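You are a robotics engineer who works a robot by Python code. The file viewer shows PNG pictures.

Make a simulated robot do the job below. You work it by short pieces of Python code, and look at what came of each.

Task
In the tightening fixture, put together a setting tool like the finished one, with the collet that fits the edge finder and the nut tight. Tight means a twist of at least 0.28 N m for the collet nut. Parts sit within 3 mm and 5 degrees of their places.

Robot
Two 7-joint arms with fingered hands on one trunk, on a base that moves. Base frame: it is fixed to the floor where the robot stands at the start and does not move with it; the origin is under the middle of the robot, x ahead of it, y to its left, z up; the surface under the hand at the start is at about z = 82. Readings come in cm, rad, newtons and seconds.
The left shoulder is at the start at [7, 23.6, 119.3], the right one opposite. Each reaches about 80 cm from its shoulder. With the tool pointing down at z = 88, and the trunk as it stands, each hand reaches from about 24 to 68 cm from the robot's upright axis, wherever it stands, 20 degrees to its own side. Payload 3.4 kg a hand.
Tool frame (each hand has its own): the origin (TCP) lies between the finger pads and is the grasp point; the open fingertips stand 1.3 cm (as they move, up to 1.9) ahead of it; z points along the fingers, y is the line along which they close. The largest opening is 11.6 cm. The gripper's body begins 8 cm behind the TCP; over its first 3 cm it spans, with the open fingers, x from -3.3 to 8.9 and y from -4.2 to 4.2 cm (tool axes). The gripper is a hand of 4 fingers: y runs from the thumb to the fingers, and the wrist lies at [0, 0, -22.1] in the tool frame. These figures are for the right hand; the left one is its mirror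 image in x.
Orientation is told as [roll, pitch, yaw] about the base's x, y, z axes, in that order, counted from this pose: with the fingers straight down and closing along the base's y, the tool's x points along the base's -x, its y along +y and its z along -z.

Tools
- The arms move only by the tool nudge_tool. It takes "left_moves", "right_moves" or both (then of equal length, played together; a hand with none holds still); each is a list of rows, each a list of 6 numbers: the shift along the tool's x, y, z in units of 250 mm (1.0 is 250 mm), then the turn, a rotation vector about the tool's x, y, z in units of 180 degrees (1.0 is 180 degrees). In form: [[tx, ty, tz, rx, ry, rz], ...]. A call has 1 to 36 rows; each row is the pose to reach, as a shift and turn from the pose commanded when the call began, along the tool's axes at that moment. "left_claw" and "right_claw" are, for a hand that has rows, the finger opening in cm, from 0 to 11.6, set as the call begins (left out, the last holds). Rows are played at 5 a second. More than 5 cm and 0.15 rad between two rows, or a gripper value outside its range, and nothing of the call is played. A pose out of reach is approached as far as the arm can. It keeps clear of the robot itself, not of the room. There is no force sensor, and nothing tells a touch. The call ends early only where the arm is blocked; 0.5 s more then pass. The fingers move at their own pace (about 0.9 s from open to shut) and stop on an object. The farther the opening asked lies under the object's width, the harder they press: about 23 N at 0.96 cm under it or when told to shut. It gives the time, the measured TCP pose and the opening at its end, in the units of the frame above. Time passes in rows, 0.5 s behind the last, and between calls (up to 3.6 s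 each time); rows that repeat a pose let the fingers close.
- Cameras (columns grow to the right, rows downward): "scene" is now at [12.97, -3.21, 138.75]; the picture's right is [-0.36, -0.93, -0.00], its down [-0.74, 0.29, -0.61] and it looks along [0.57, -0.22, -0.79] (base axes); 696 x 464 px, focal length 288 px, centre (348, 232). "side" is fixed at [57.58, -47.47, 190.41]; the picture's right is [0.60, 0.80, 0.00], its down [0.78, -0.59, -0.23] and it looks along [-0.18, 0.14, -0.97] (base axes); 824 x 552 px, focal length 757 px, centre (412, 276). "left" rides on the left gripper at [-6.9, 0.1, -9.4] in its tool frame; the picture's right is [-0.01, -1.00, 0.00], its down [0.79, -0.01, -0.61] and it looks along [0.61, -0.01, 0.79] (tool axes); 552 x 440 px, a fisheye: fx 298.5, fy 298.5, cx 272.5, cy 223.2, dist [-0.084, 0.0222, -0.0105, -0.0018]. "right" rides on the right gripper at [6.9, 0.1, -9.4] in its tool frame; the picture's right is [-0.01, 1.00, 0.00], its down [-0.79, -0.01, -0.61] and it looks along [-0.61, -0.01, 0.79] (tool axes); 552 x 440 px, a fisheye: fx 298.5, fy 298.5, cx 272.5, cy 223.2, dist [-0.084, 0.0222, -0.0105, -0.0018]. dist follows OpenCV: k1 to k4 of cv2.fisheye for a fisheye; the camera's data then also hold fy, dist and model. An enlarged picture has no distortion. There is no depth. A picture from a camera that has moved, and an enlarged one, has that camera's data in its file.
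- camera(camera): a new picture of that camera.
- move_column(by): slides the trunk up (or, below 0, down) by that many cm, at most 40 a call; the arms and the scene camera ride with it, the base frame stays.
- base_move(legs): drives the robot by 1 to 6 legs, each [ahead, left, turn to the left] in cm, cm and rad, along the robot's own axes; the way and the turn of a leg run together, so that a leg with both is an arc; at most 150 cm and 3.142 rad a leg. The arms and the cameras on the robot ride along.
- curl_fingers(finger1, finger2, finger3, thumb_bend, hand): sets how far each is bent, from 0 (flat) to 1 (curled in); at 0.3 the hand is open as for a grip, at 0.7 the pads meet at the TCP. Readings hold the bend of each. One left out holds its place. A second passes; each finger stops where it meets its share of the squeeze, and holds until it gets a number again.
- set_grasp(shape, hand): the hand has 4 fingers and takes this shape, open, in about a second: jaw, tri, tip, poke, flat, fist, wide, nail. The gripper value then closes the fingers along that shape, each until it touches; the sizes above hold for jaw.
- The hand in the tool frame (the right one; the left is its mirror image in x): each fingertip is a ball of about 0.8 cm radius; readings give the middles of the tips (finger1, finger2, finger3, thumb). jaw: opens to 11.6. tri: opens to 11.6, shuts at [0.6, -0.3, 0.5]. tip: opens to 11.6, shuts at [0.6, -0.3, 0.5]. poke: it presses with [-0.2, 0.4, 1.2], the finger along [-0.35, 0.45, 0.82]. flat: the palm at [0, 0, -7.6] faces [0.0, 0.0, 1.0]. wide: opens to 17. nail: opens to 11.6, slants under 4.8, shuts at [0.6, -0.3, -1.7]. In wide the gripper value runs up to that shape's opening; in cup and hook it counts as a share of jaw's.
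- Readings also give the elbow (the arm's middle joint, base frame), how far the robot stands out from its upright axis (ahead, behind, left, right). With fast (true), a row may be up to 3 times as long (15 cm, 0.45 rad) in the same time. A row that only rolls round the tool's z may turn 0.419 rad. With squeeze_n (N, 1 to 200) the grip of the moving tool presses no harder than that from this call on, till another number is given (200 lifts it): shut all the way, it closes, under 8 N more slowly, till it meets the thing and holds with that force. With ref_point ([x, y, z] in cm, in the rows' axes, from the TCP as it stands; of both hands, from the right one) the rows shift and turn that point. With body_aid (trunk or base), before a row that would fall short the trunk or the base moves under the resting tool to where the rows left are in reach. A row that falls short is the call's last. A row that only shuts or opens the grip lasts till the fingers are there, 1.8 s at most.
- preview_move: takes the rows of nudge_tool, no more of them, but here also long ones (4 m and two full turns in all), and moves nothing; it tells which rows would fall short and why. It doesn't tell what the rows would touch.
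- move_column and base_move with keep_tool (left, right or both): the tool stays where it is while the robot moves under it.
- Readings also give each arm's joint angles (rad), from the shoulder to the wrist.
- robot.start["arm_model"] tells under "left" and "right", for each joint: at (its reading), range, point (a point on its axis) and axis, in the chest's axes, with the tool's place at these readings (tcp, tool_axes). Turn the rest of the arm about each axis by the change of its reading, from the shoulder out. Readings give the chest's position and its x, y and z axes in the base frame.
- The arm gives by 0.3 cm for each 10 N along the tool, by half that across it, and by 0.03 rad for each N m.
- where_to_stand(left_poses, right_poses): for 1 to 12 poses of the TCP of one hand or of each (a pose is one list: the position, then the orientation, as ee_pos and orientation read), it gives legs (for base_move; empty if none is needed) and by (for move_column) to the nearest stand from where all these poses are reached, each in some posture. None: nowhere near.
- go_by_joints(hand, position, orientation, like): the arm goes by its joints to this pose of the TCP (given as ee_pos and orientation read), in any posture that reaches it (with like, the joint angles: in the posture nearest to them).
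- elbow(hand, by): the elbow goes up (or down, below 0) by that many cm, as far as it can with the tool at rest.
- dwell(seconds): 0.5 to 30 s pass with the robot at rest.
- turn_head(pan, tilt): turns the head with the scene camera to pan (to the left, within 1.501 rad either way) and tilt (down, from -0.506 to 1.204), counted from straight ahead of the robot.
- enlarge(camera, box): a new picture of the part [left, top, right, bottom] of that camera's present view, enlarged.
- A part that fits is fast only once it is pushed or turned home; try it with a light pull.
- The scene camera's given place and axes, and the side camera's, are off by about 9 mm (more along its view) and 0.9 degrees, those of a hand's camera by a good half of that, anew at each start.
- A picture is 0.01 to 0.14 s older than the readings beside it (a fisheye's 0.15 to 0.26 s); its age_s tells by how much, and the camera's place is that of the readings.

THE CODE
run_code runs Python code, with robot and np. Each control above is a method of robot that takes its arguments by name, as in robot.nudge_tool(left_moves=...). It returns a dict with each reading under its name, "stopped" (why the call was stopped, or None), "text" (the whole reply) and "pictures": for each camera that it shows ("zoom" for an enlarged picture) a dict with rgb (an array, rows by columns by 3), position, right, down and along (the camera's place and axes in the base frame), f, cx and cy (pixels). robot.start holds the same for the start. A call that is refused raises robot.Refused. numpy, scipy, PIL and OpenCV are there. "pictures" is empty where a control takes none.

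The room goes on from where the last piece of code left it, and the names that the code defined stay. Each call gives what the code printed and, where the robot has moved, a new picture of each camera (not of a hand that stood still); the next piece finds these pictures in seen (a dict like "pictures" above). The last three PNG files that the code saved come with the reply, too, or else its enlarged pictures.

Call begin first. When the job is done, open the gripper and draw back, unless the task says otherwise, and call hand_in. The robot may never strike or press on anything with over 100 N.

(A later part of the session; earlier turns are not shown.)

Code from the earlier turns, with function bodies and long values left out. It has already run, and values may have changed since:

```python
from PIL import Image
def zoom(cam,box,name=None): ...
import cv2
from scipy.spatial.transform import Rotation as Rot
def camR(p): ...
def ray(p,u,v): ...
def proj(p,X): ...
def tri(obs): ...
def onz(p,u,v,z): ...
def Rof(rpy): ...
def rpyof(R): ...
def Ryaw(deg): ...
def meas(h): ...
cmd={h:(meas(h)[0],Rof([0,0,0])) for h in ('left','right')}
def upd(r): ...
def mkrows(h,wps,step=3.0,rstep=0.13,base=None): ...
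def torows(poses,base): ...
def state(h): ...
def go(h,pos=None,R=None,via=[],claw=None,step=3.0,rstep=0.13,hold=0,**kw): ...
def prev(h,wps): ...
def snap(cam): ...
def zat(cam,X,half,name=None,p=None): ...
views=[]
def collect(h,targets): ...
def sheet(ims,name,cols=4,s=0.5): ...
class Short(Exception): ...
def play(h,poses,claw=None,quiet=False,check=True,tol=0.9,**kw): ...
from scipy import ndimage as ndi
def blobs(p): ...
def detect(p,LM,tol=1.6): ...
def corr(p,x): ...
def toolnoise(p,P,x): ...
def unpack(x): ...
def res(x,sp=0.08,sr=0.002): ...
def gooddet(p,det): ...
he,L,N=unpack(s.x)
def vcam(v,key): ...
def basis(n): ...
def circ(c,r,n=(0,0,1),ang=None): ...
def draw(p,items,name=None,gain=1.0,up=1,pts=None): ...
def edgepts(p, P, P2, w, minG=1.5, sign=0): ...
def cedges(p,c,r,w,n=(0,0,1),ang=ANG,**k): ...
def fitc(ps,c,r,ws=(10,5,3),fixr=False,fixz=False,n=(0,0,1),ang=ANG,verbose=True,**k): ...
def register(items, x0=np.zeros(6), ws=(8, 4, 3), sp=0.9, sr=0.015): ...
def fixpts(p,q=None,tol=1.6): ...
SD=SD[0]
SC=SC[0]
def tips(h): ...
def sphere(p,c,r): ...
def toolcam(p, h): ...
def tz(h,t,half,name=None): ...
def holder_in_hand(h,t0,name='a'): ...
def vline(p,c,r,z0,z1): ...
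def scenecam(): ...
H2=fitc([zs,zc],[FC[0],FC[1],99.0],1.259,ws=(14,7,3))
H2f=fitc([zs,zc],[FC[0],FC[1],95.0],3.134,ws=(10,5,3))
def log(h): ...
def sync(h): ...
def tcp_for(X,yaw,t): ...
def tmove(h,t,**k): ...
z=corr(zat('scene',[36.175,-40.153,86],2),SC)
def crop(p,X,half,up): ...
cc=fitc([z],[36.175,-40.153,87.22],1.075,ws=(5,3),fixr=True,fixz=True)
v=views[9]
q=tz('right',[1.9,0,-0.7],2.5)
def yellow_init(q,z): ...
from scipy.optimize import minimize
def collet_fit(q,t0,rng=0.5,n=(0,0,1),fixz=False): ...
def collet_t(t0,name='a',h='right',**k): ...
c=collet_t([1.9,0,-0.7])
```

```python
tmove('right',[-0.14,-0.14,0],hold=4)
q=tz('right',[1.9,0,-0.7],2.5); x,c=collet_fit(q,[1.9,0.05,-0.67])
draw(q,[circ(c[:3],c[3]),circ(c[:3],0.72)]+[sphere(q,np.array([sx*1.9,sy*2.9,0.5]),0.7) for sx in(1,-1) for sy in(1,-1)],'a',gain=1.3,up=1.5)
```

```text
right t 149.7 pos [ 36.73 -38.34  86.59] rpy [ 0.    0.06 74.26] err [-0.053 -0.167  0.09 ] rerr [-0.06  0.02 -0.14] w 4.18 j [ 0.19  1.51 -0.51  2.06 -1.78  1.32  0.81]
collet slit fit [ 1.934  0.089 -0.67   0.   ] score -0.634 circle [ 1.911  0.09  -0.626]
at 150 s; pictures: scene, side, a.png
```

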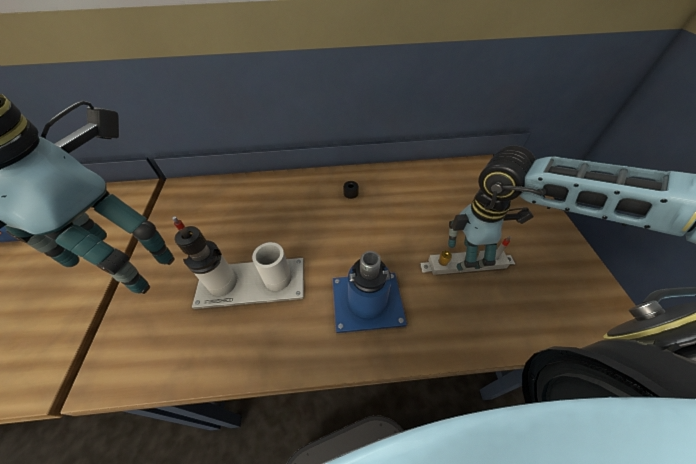

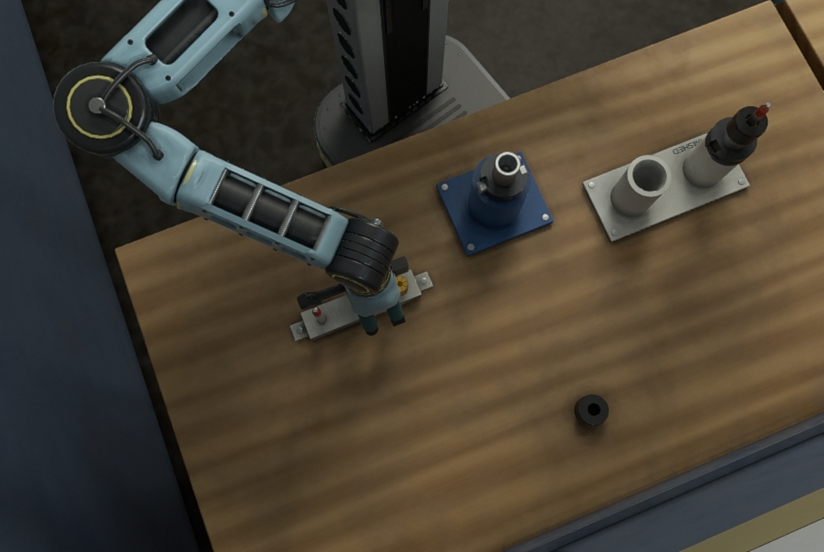

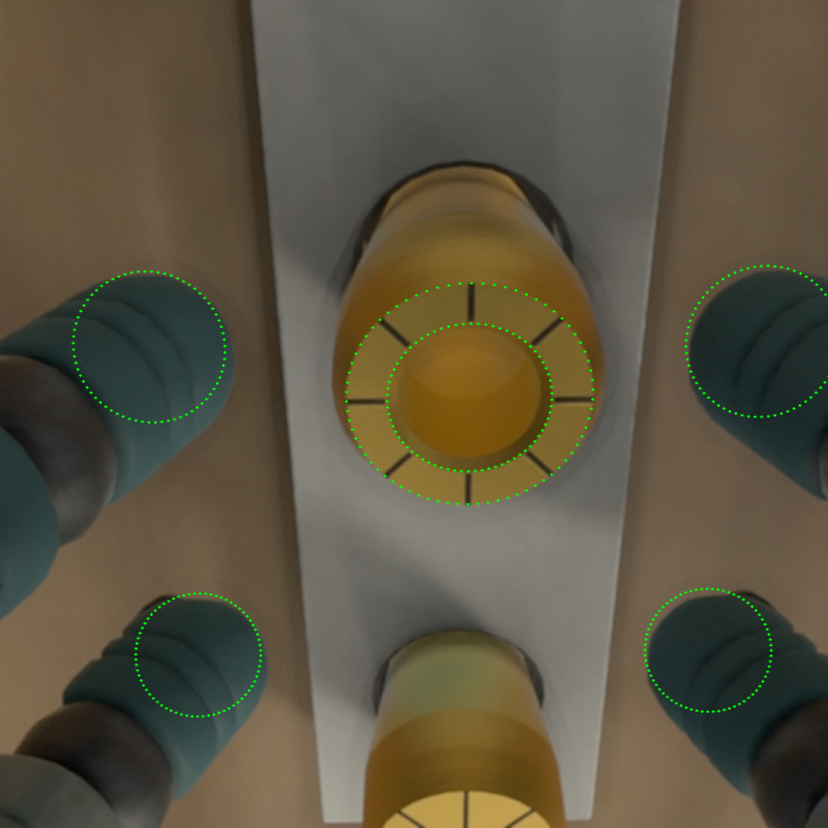

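```python
go('right',claw=2.8,hold=3)
go('right',claw=1.0,hold=6,squeeze_n=14); print(tips('right'))
c=collet_t([1.9,0.1,-0.65],'a')
tmove('right',[0,0,-0.7],step=0.2,hold=3); print(tips('right'))
c=collet_t([1.9,0.1,-0.65],'b')
```

```text
right t 151.3 pos [ 36.73 -38.35  86.59] rpy [ 0.    0.06 74.26] err [-0.053 -0.177  0.09 ] rerr [-0.06  0.02 -0.14] w 2.95 j [ 0.19  1.51 -0.51  2.06 -1.78  1.32  0.81]
right t 153.3 pos [ 36.75 -38.37  86.61] rpy [-0.06  0.06 74.26] err [-0.033 -0.197  0.11 ] rerr [-0.07 -0.04 -0.14] w 1.4 j [ 0.19  1.51 -0.51  2.06 -1.78  1.32  0.81]
[[ 1.85  2.01  0.51]
 [-1.91  0.96  0.18]
 [-1.89 -0.72  0.18]
 [ 1.87 -1.67  0.5 ]]
collet slit fit [ 1.793  0.266 -0.65  -0.006] score -0.613 circle [ 1.73   0.272 -0.531]
right t 155.4 pos [ 36.87 -38.46  87.18] rpy [ 0.    0.06 74.26] err [ 0.087 -0.287 -0.02 ] rerr [-0.06  0.02 -0.14] w 1.28 j [ 0.2   1.52 -0.5   2.07 -1.76  1.33  0.81]
[[ 1.85  2.01  0.51]
 [-1.95  0.69  0.11]
 [-1.96 -0.54  0.1 ]
 [ 1.89 -1.47  0.5 ]]
collet slit fit [ 1.769  0.275 -0.65  -0.001] score -0.645 circle [ 1.702  0.284 -0.517]
at 155 s; pictures: scene, right, side, a.png, b.png
```

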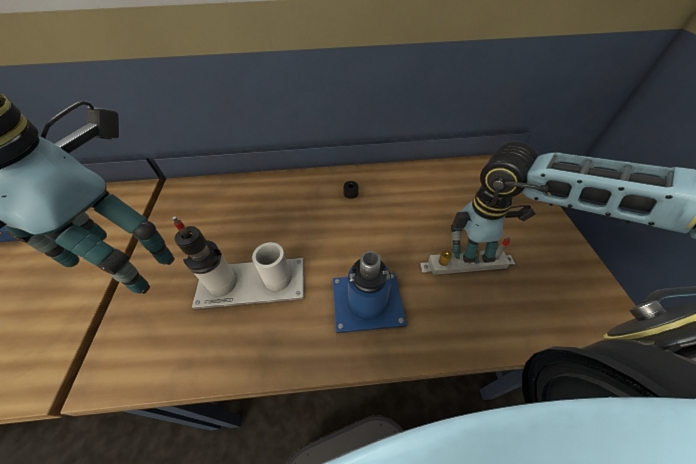

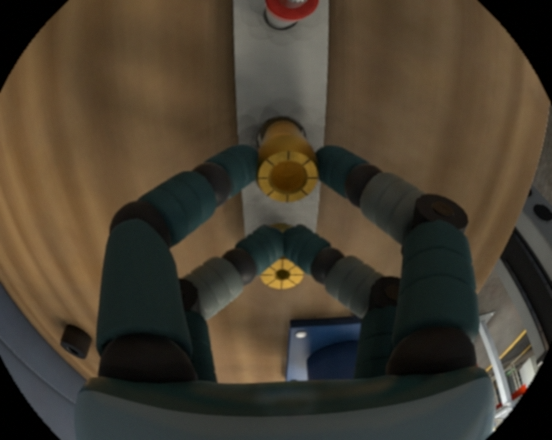

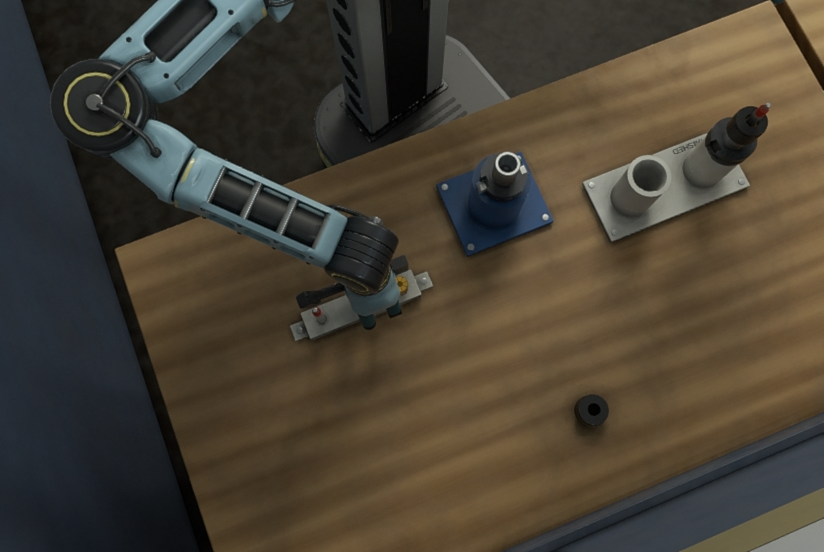

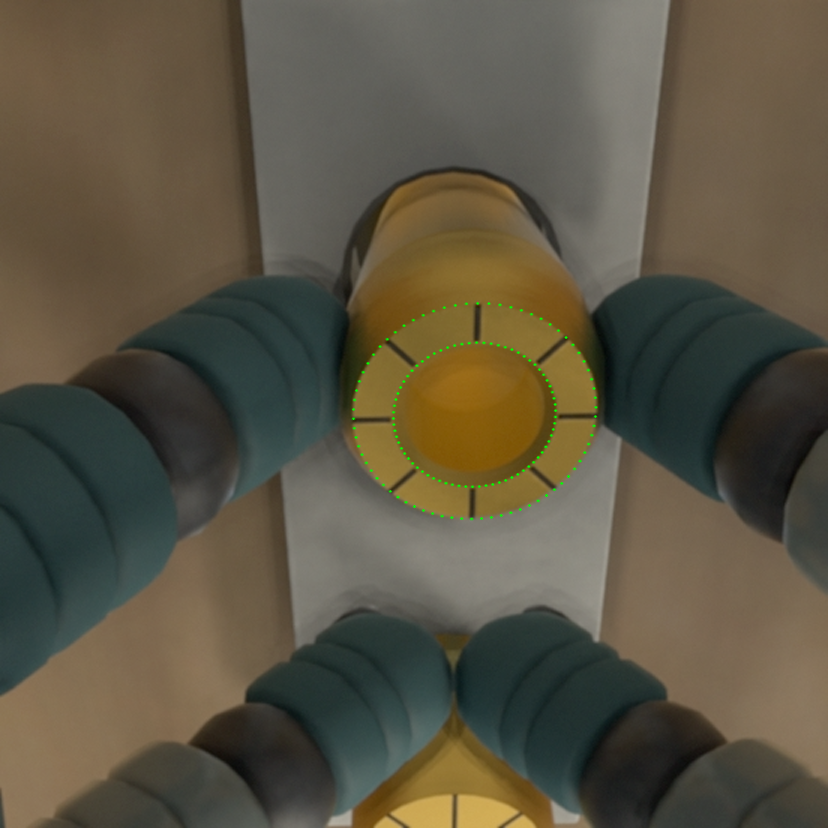

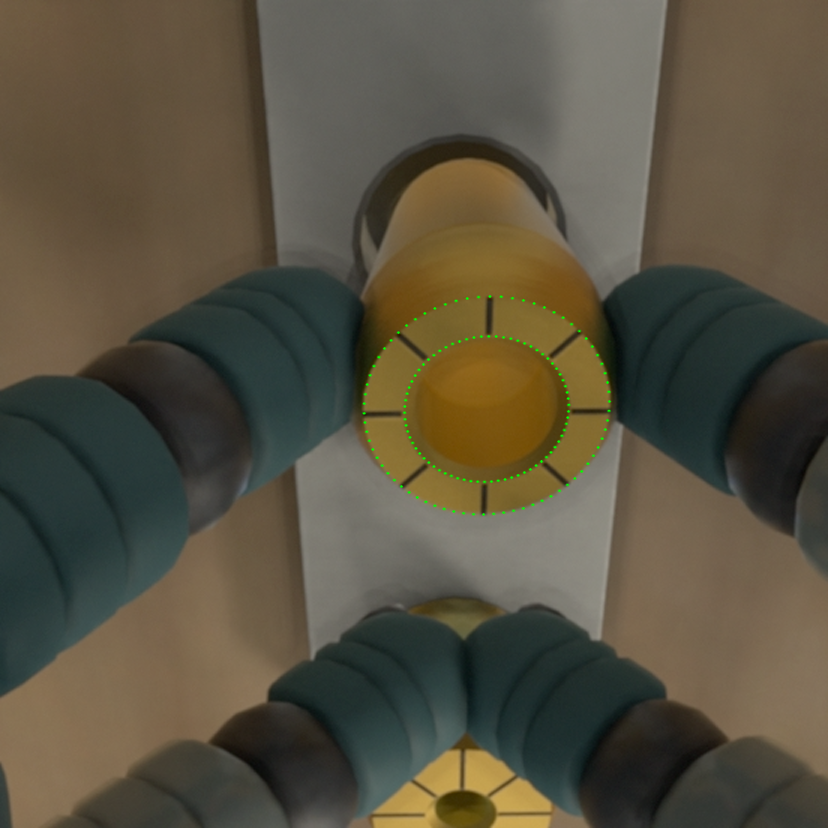

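```python
tmove('right',[0,0,-2],step=0.4,hold=1)
tmove('right',[0,0,-3],step=0.8,hold=3); print(tips('right'))
c=collet_t([1.75,0.27,-0.55],'a')
```

```text
right t 156.9 pos [ 36.75 -38.42  89.2 ] rpy [-0.06  0.06 74.26] err [-0.033 -0.247  0.   ] rerr [-0.07 -0.04 -0.14] w 1.27 j [ 0.22  1.58 -0.48  2.09 -1.7   1.34  0.81]
right t 158.4 pos [ 36.92 -38.3   92.16] rpy [ 0.    0.06 74.26] err [ 0.137 -0.127 -0.04 ] rerr [-0.06  0.02 -0.14] w 1.27 j [ 0.26  1.61 -0.44  2.12 -1.63  1.4   0.81]
[[ 1.85  2.01  0.51]
 [-1.85  0.82  0.24]
 [-1.75 -0.49  0.08]
 [ 1.89 -1.47  0.5 ]]
collet slit fit [ 1.718  0.268 -0.55  -0.003] score -0.644 circle [ 1.714  0.267 -0.542]
at 158 s; pictures: scene, right, side, a.png
```

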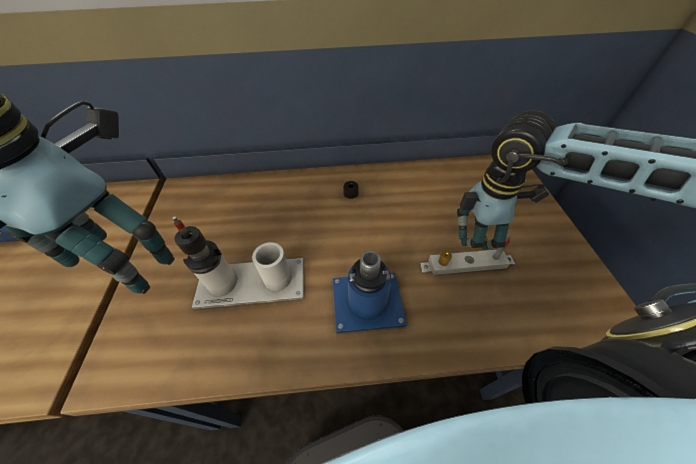

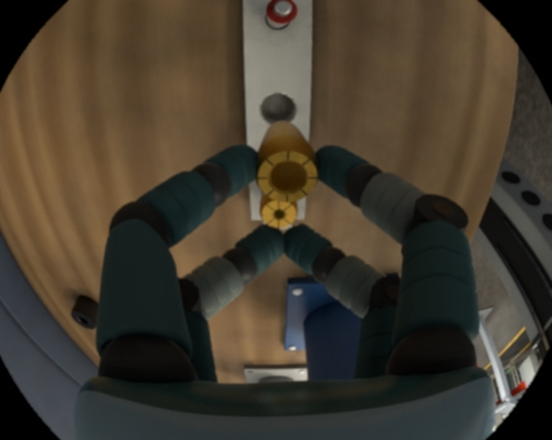

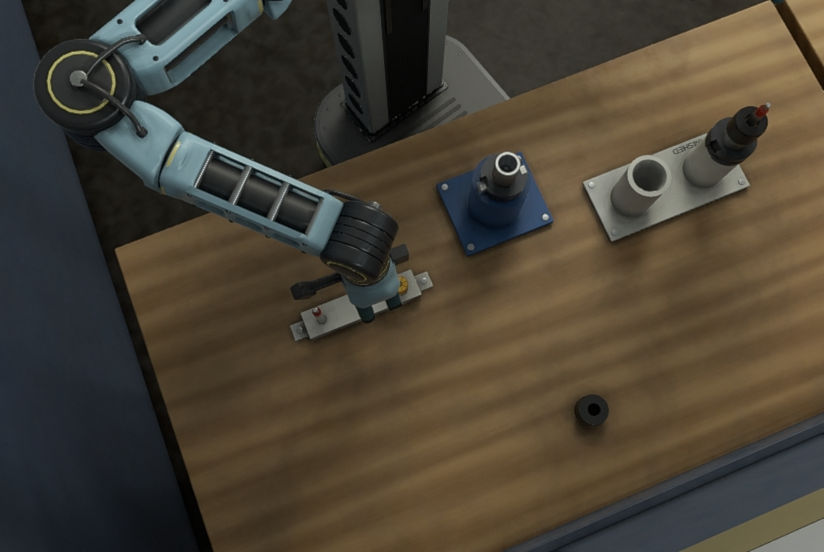

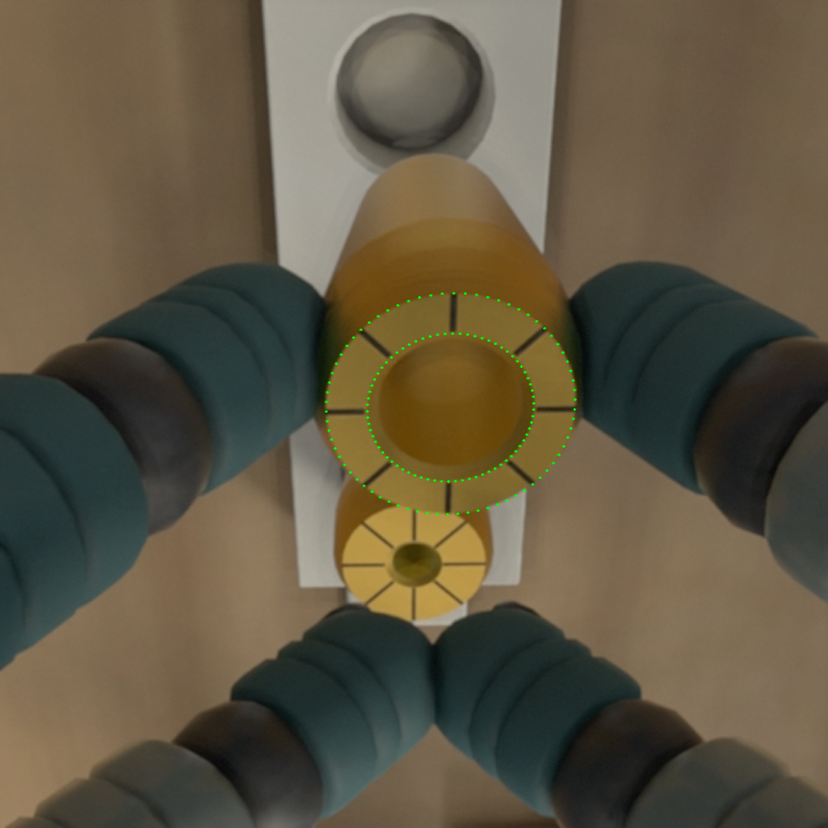

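```python
HC=np.array([35.905,-15.13])
go('right',[36.8,-38.2,106],step=2,hold=0)
Rv=Ryaw(90)@Rot.from_rotvec([0,np.radians(45),0]).as_matrix()
go('left',[37,2,108],Rv,claw=11.6); go('left',[37,-1,101],Rv,hold=1)
go('right',tcp_for([HC[0],HC[1],105.5],10,[1.8,0.25,0.5]),10,step=1.5,rstep=0.08,hold=3); log('right')
pl=snap('left'); zl=corr(zat('left',[HC[0],HC[1],101.5],5.5,None,pl),he['left']); print(zl['position'])
draw(zl,[circ(H2[:3],H2[3]),circ(H2f[:3],H2f[3])],'b',gain=1.3,up=1.5)
c=collet_t([1.75,0.27,-0.55],'a')
```

```text
right t 160.7 pos [ 36.5  -38.46 106.23] rpy [-0.06  0.06 74.26] err [-0.3  -0.26  0.23] rerr [-0.07 -0.04 -0.14] w 1.27 j [ 0.47  1.52 -0.15  2.09 -1.45  1.87  0.82]
left t 165.7 pos [ 37.03   1.98 108.13] rpy [ 0.34 44.81 90.07] err [ 0.03 -0.02  0.13] rerr [ 0.19  0.24 -0.17] w 11.51 j [ 1.86  1.   -1.72  2.23 -1.05  0.83  1.07]
left t 167.0 pos [ 36.96  -0.78 100.98] rpy [ 0.34 44.81 90.07] err [-0.04  0.22 -0.02] rerr [ 0.19  0.24 -0.17] w 11.51 j [ 1.74  0.88 -1.84  2.21 -1.26  0.65  1.13]
right t 170.8 pos [ 37.59 -15.03 105.9 ] rpy [-0.11  0.11 10.14] err [-0.131  0.034 -0.1  ] rerr [-0.13  0.09  0.14] w 1.27 j [ 1.65  0.87 -1.34  2.14 -1.37  1.79  2.7 ]
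[ 37.241   9.982 103.113]
collet slit fit [ 1.63   0.213 -0.55   0.002] score -0.582 circle [ 1.584  0.224 -0.458]
at 171 s; pictures: scene, right, left, side, b.png, a.png
```

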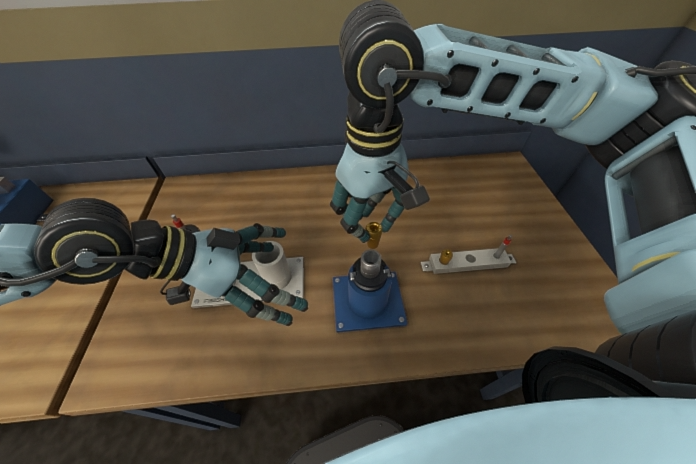

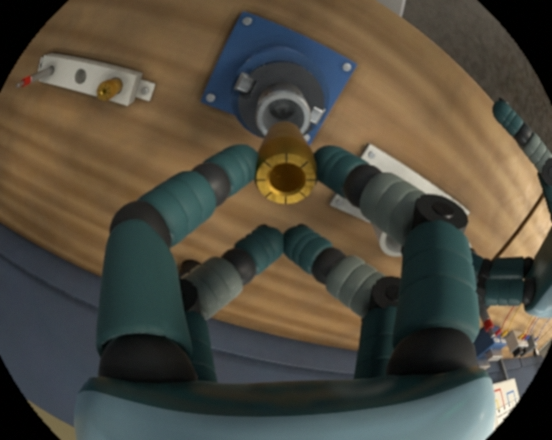

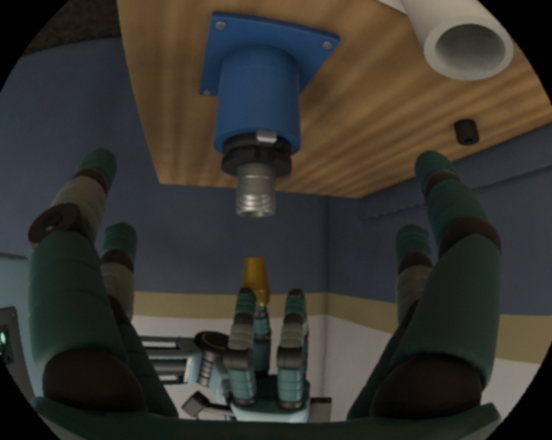

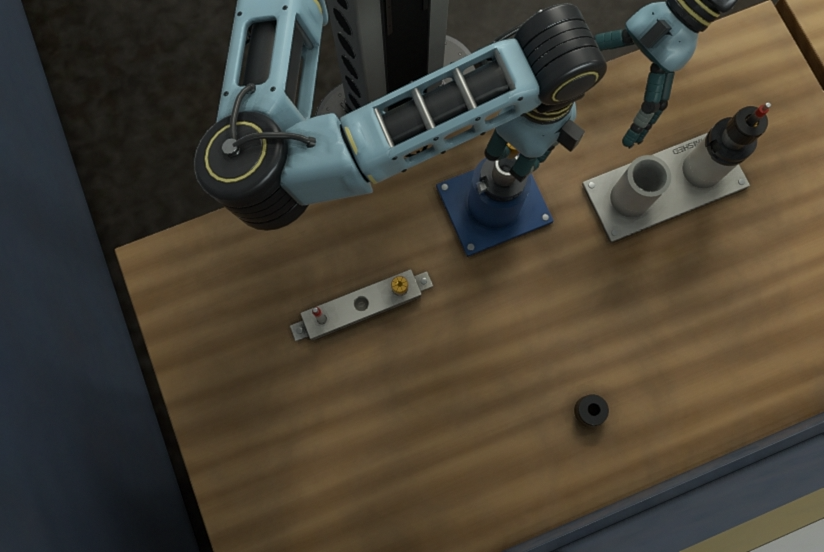

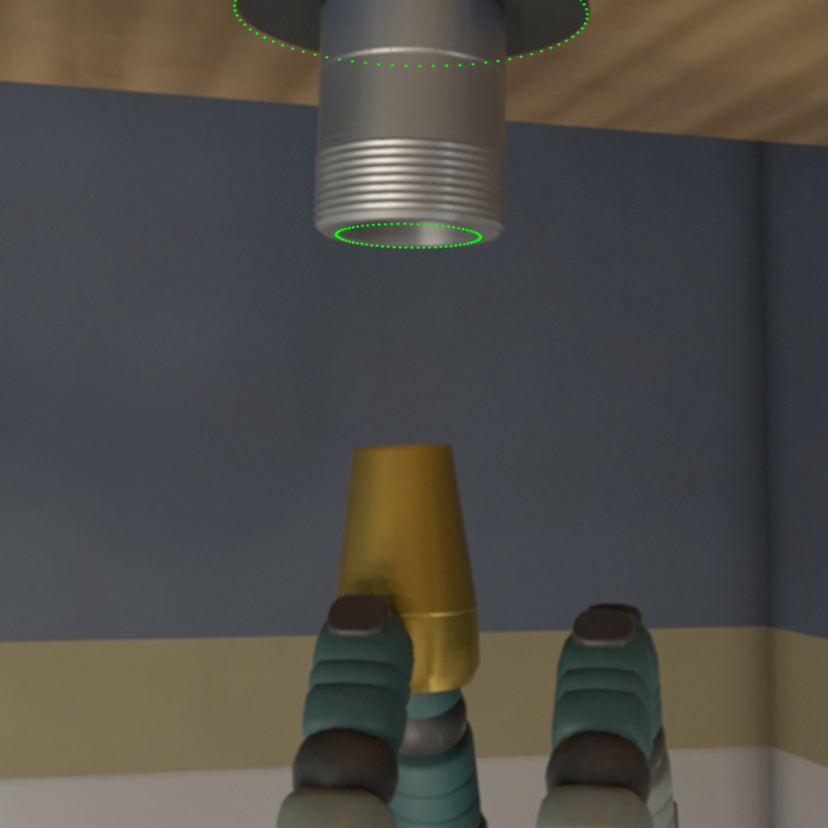

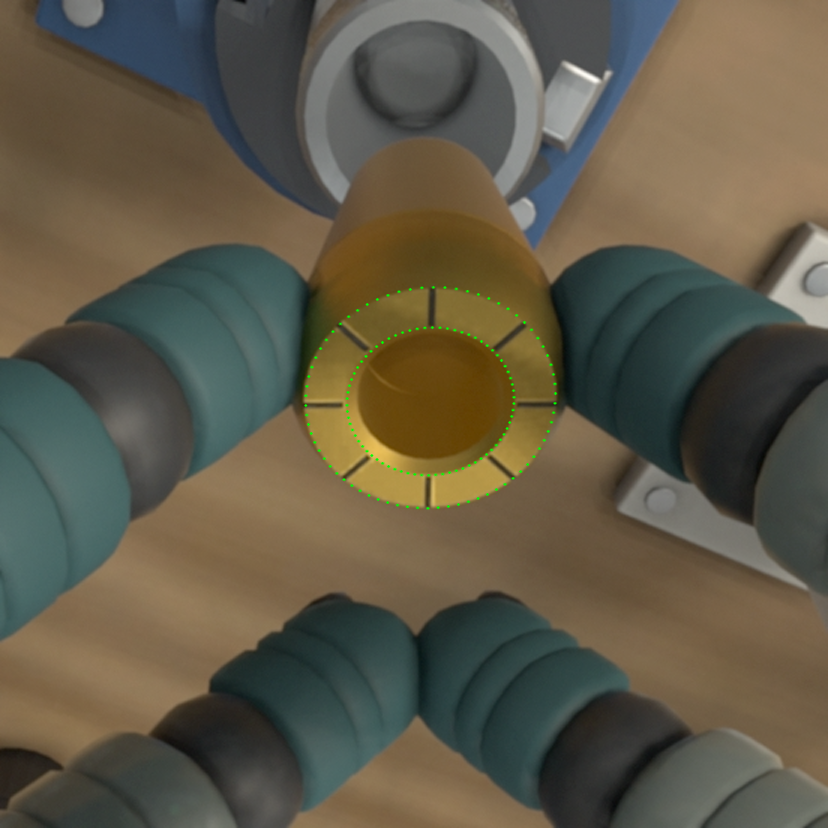

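```python
def lview(name,zc=101.0,half=4.5,items=[]):
    zl=corr(zat('left',[HC[0],HC[1],zc],half),he['left'])
    q=dict(zl); im=draw(zl,[circ(H2[:3],H2[3]),np.array([[HC[0],HC[1],95],[HC[0],HC[1],112]])]+items,None,gain=1.3,up=1.5)
    Image.fromarray(im[::-1,::-1]).save(name+'.png'); return zl
go('right',cmd['right'][0]+[0.05,0,-4.2],step=0.8,hold=2)
zl=lview('a')
go('right',cmd['right'][0]+[0,0,-1.6],step=0.4,hold=2)
zl=lview('b')
c=collet_t([1.6,0.22,-0.5],'c')
```

```text
right t 172.7 pos [ 37.88 -15.21 101.85] rpy [-0.11  0.   10.14] err [ 0.109 -0.146  0.05 ] rerr [-0.11 -0.02  0.14] w 1.27 j [ 1.57  0.89 -1.4   2.17 -1.48  1.72  2.68]
right t 173.9 pos [ 37.76 -15.08 100.4 ] rpy [ 0.    0.   10.14] err [-0.011 -0.016  0.2  ] rerr [0.   0.   0.14] w 1.28 j [ 1.54  0.9  -1.42  2.18 -1.51  1.69  2.68]
collet slit fit [ 1.576  0.231 -0.5    0.777] score -0.324 circle [ 1.568  0.244 -0.408]
at 174 s; pictures: scene, right, side, a.png, b.png, c.png
```

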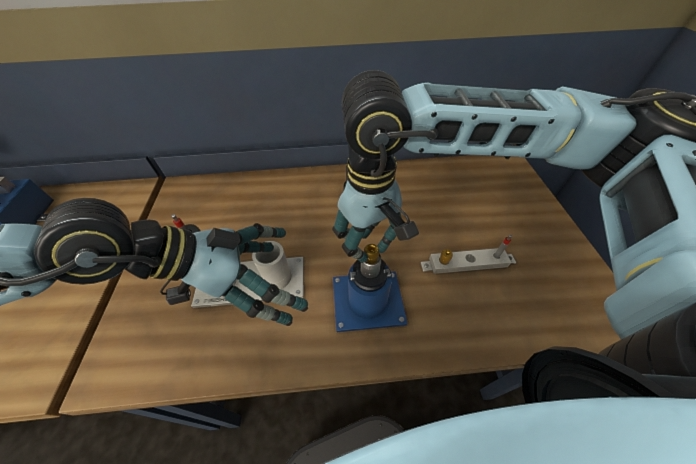

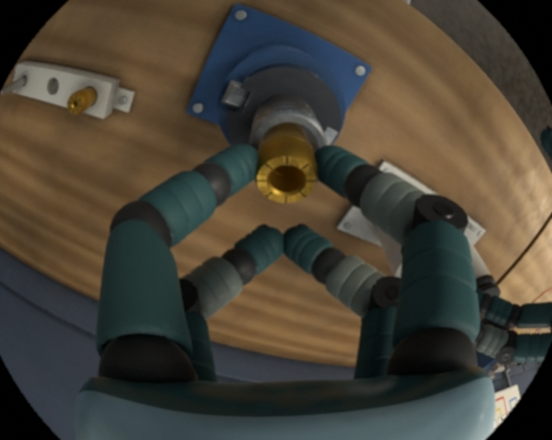

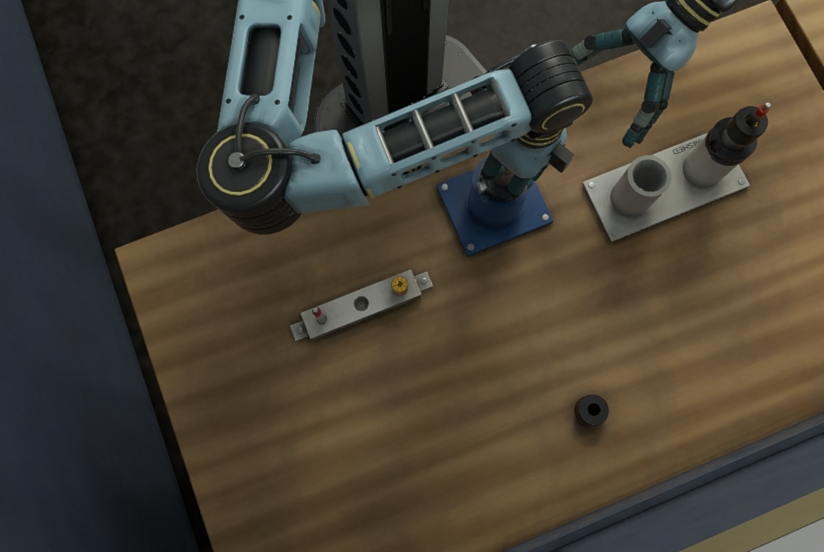

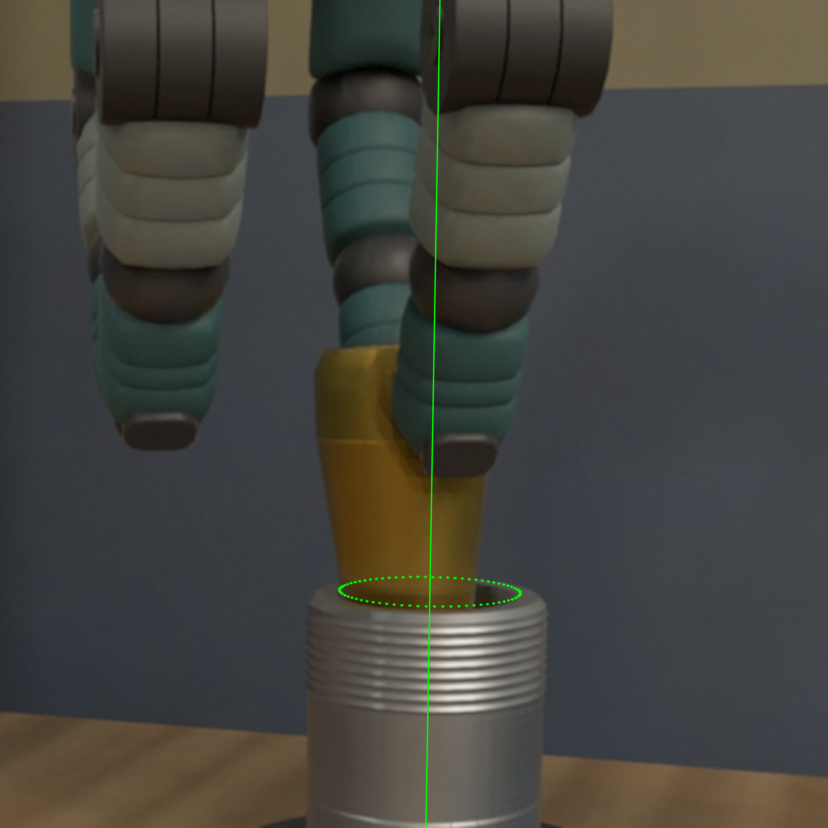

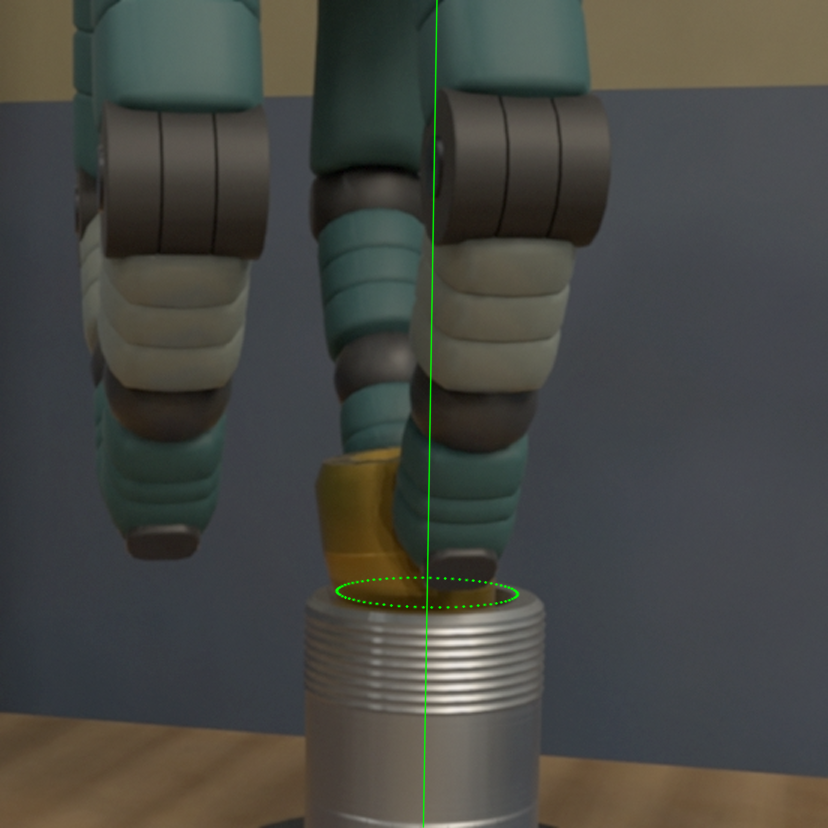

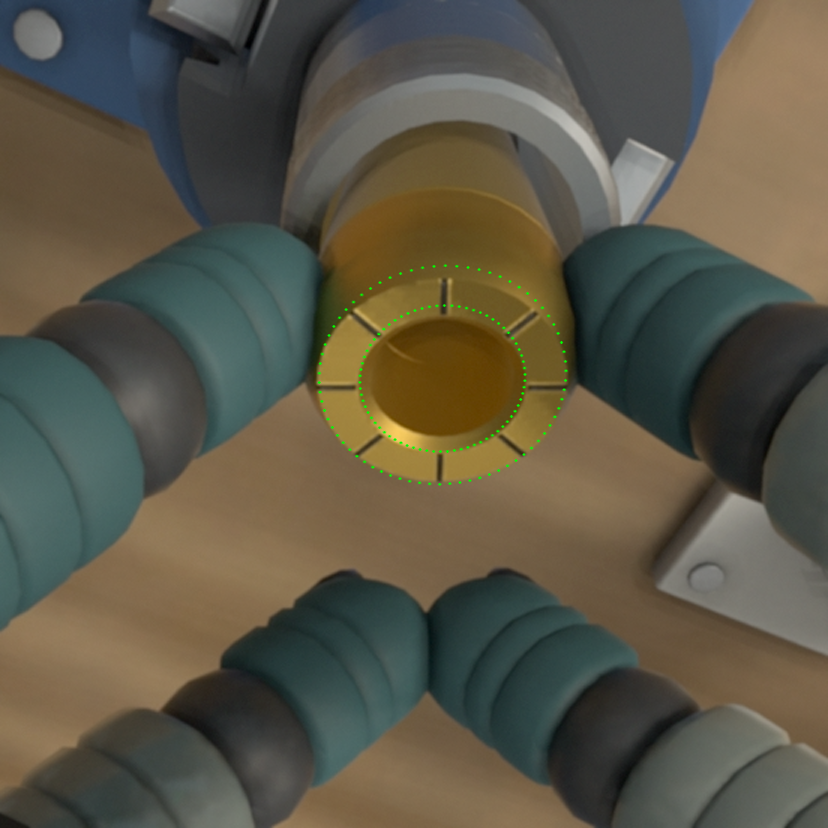

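```python
go('right',cmd['right'][0]+[-0.33,0.03,-0.1],step=0.2,hold=2)
zl=lview('a')
go('right',claw=3.6,hold=5)
zl=lview('b')
go('right',cmd['right'][0]+[0,0,4],step=1,hold=3)
q=tz('right',[1.7,0.2,4.3],2.5); draw(q,[],'c',gain=1.3,up=1.5)
```

```text
right t 175.4 pos [ 37.43 -15.14 100.18] rpy [-0.11  0.   10.14] err [-0.011 -0.106  0.08 ] rerr [-0.11 -0.02  0.14] w 1.41 j [ 1.54  0.9  -1.42  2.19 -1.52  1.69  2.69]
right t 177.5 pos [ 37.43 -15.14 100.2 ] rpy [-0.11  0.   10.14] err [-0.011 -0.106  0.1  ] rerr [-0.11 -0.02  0.14] w 3.48 j [ 1.54  0.9  -1.42  2.19 -1.51  1.69  2.69]
right t 179.0 pos [ 37.33 -15.11 104.  ] rpy [-0.11  0.   10.14] err [-0.111 -0.076 -0.1  ] rerr [-0.11 -0.02  0.14] w 3.48 j [ 1.6   0.88 -1.35  2.17 -1.42  1.76  2.7 ]
at 179 s; pictures: scene, right, side, a.png, b.png, c.png
```

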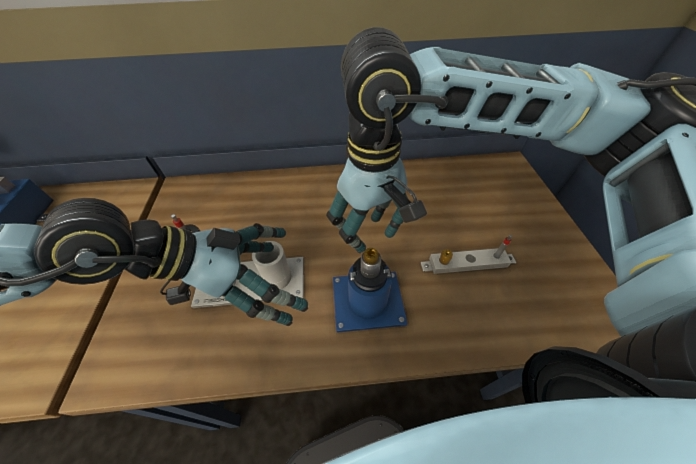

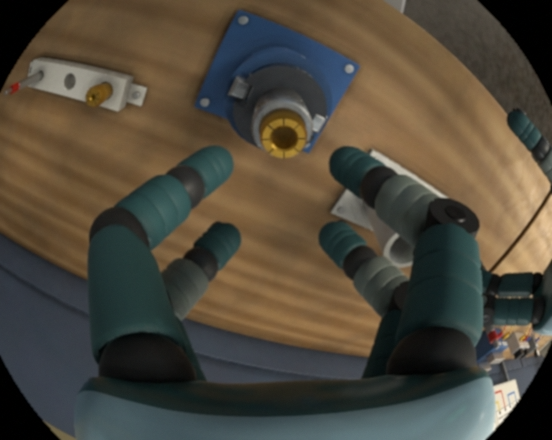

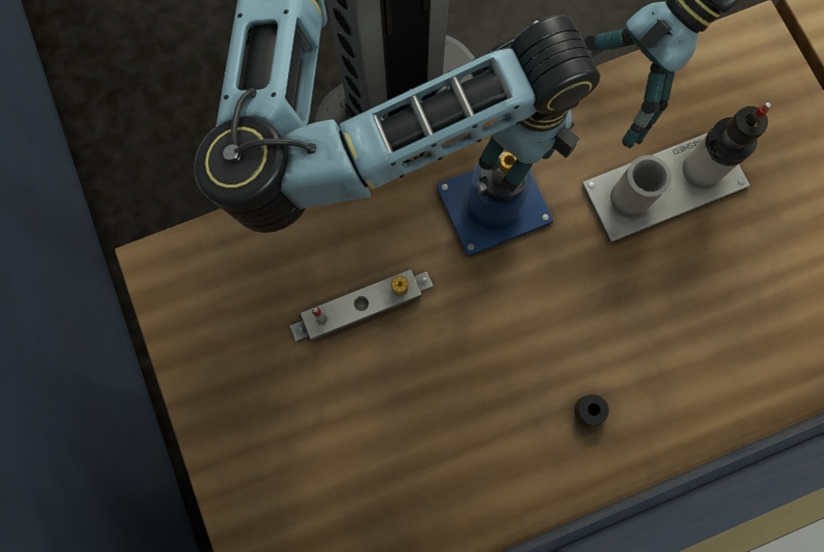

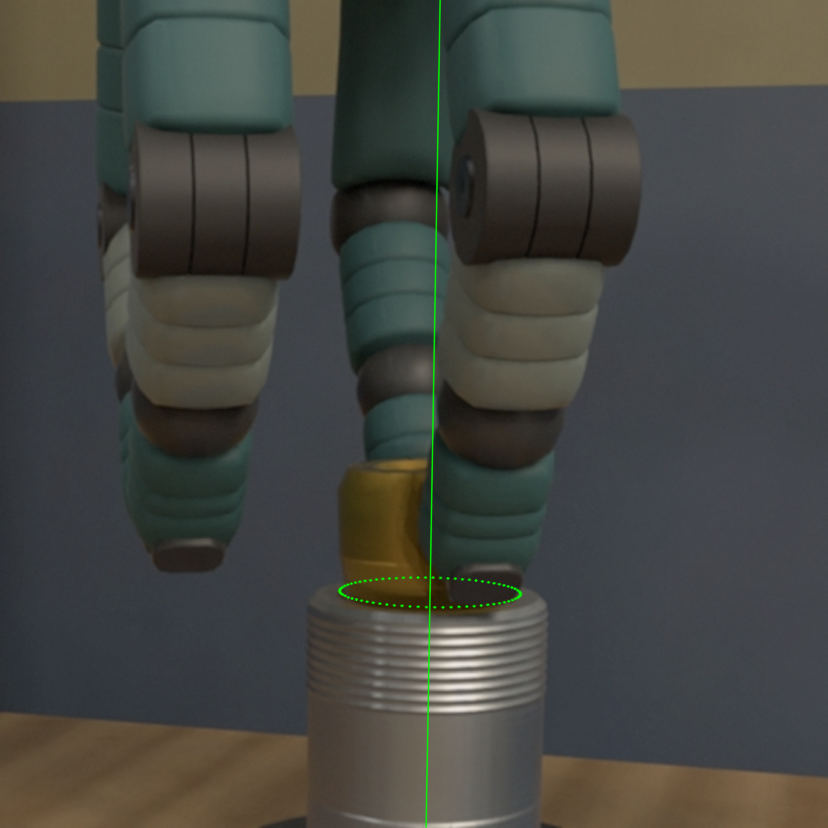

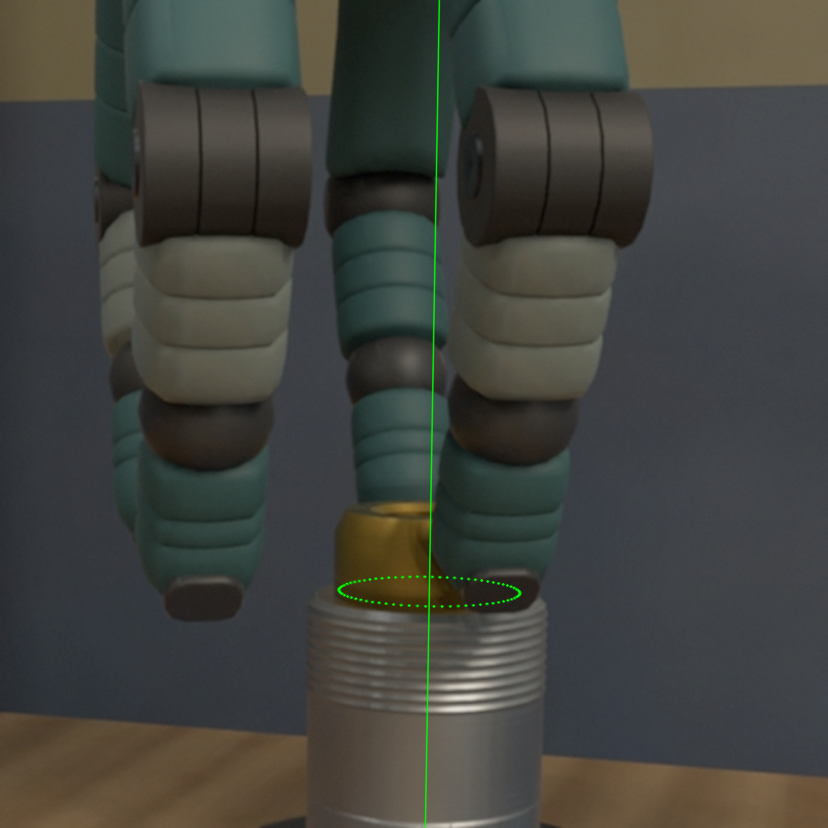

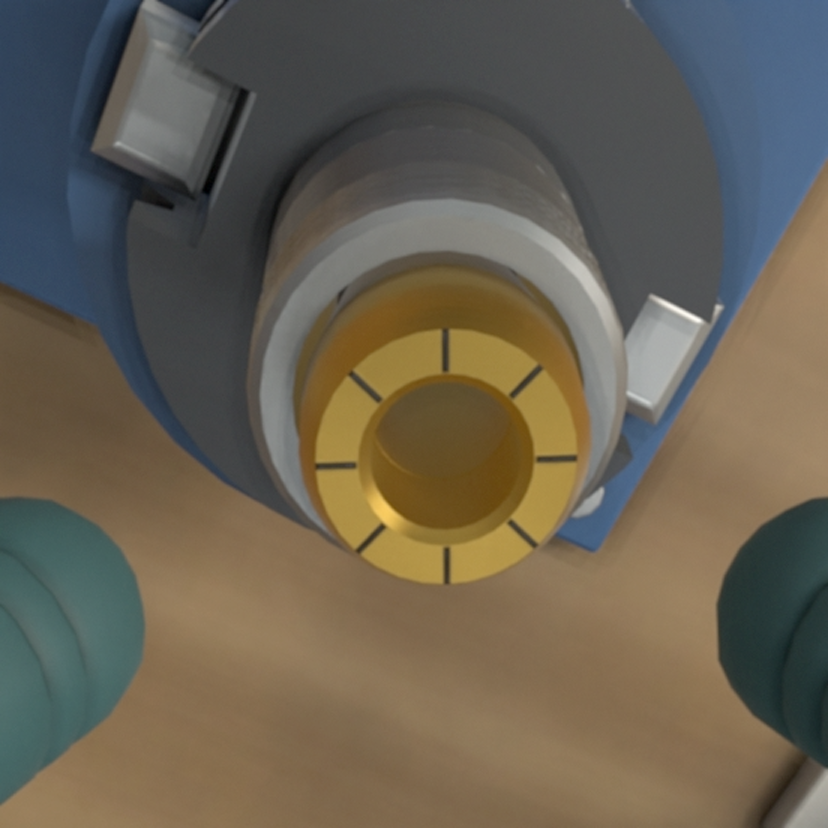

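```python
go('right',[36,-30,108],10,claw=3.2)
go('right',[36,-46,104],20)
zl=lview('a',99.5,3)
zs=corr(zat('side',[HC[0],HC[1],99],3),SD)
ps=snap('scene'); print(ps['position'])
zc=corr(zat('scene',[HC[0],HC[1],98],4,None,ps),SC)
x,c=collet_fit(zs,[HC[0],HC[1],100.1],fixz=True)
x,c=collet_fit(zc,[HC[0],HC[1],100.1],fixz=True)
CT=fitc([zs,zc],c[:3],1.075,ws=(4,3),minG=1.0)
draw(crop(zs,CT[:3],3.2,2.5),[circ(CT[:3],CT[3]),circ(H2[:3],H2[3])],'b',gain=1.2)
draw(crop(zc,CT[:3],3.2,3),[circ(CT[:3],CT[3]),circ(H2[:3],H2[3])],'c',gain=1.2)
```

```text
right t 180.9 pos [ 36.27 -30.15 107.88] rpy [ 0.11 -0.06 10.08] err [ 0.27 -0.15 -0.12] rerr [ 0.12 -0.04  0.08] w 3.22 j [ 1.61  1.37 -1.22  2.18 -1.33  1.88  2.25]
right t 183.5 pos [ 36.16 -46.19 104.06] rpy [ 0.   -0.06 20.  ] err [ 0.16 -0.19  0.06] rerr [ 0.02 -0.05 -0.  ] w 3.23 j [ 1.48  1.7  -1.25  1.95 -1.48  1.77  1.48]
[ 12.96  -3.14 138.33]
collet slit fit [ 35.961 -15.073 100.1     0.199] score -0.559 circle [ 35.963 -15.074 100.1  ]
collet slit fit [ 35.996 -15.092 100.1     0.198] score -0.372 circle [ 35.992 -15.091 100.1  ]
fit [ 35.97  -15.083 100.133   1.082] med 0.18 n 137
at 184 s; pictures: scene, right, side, a.png, b.png, c.png
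```

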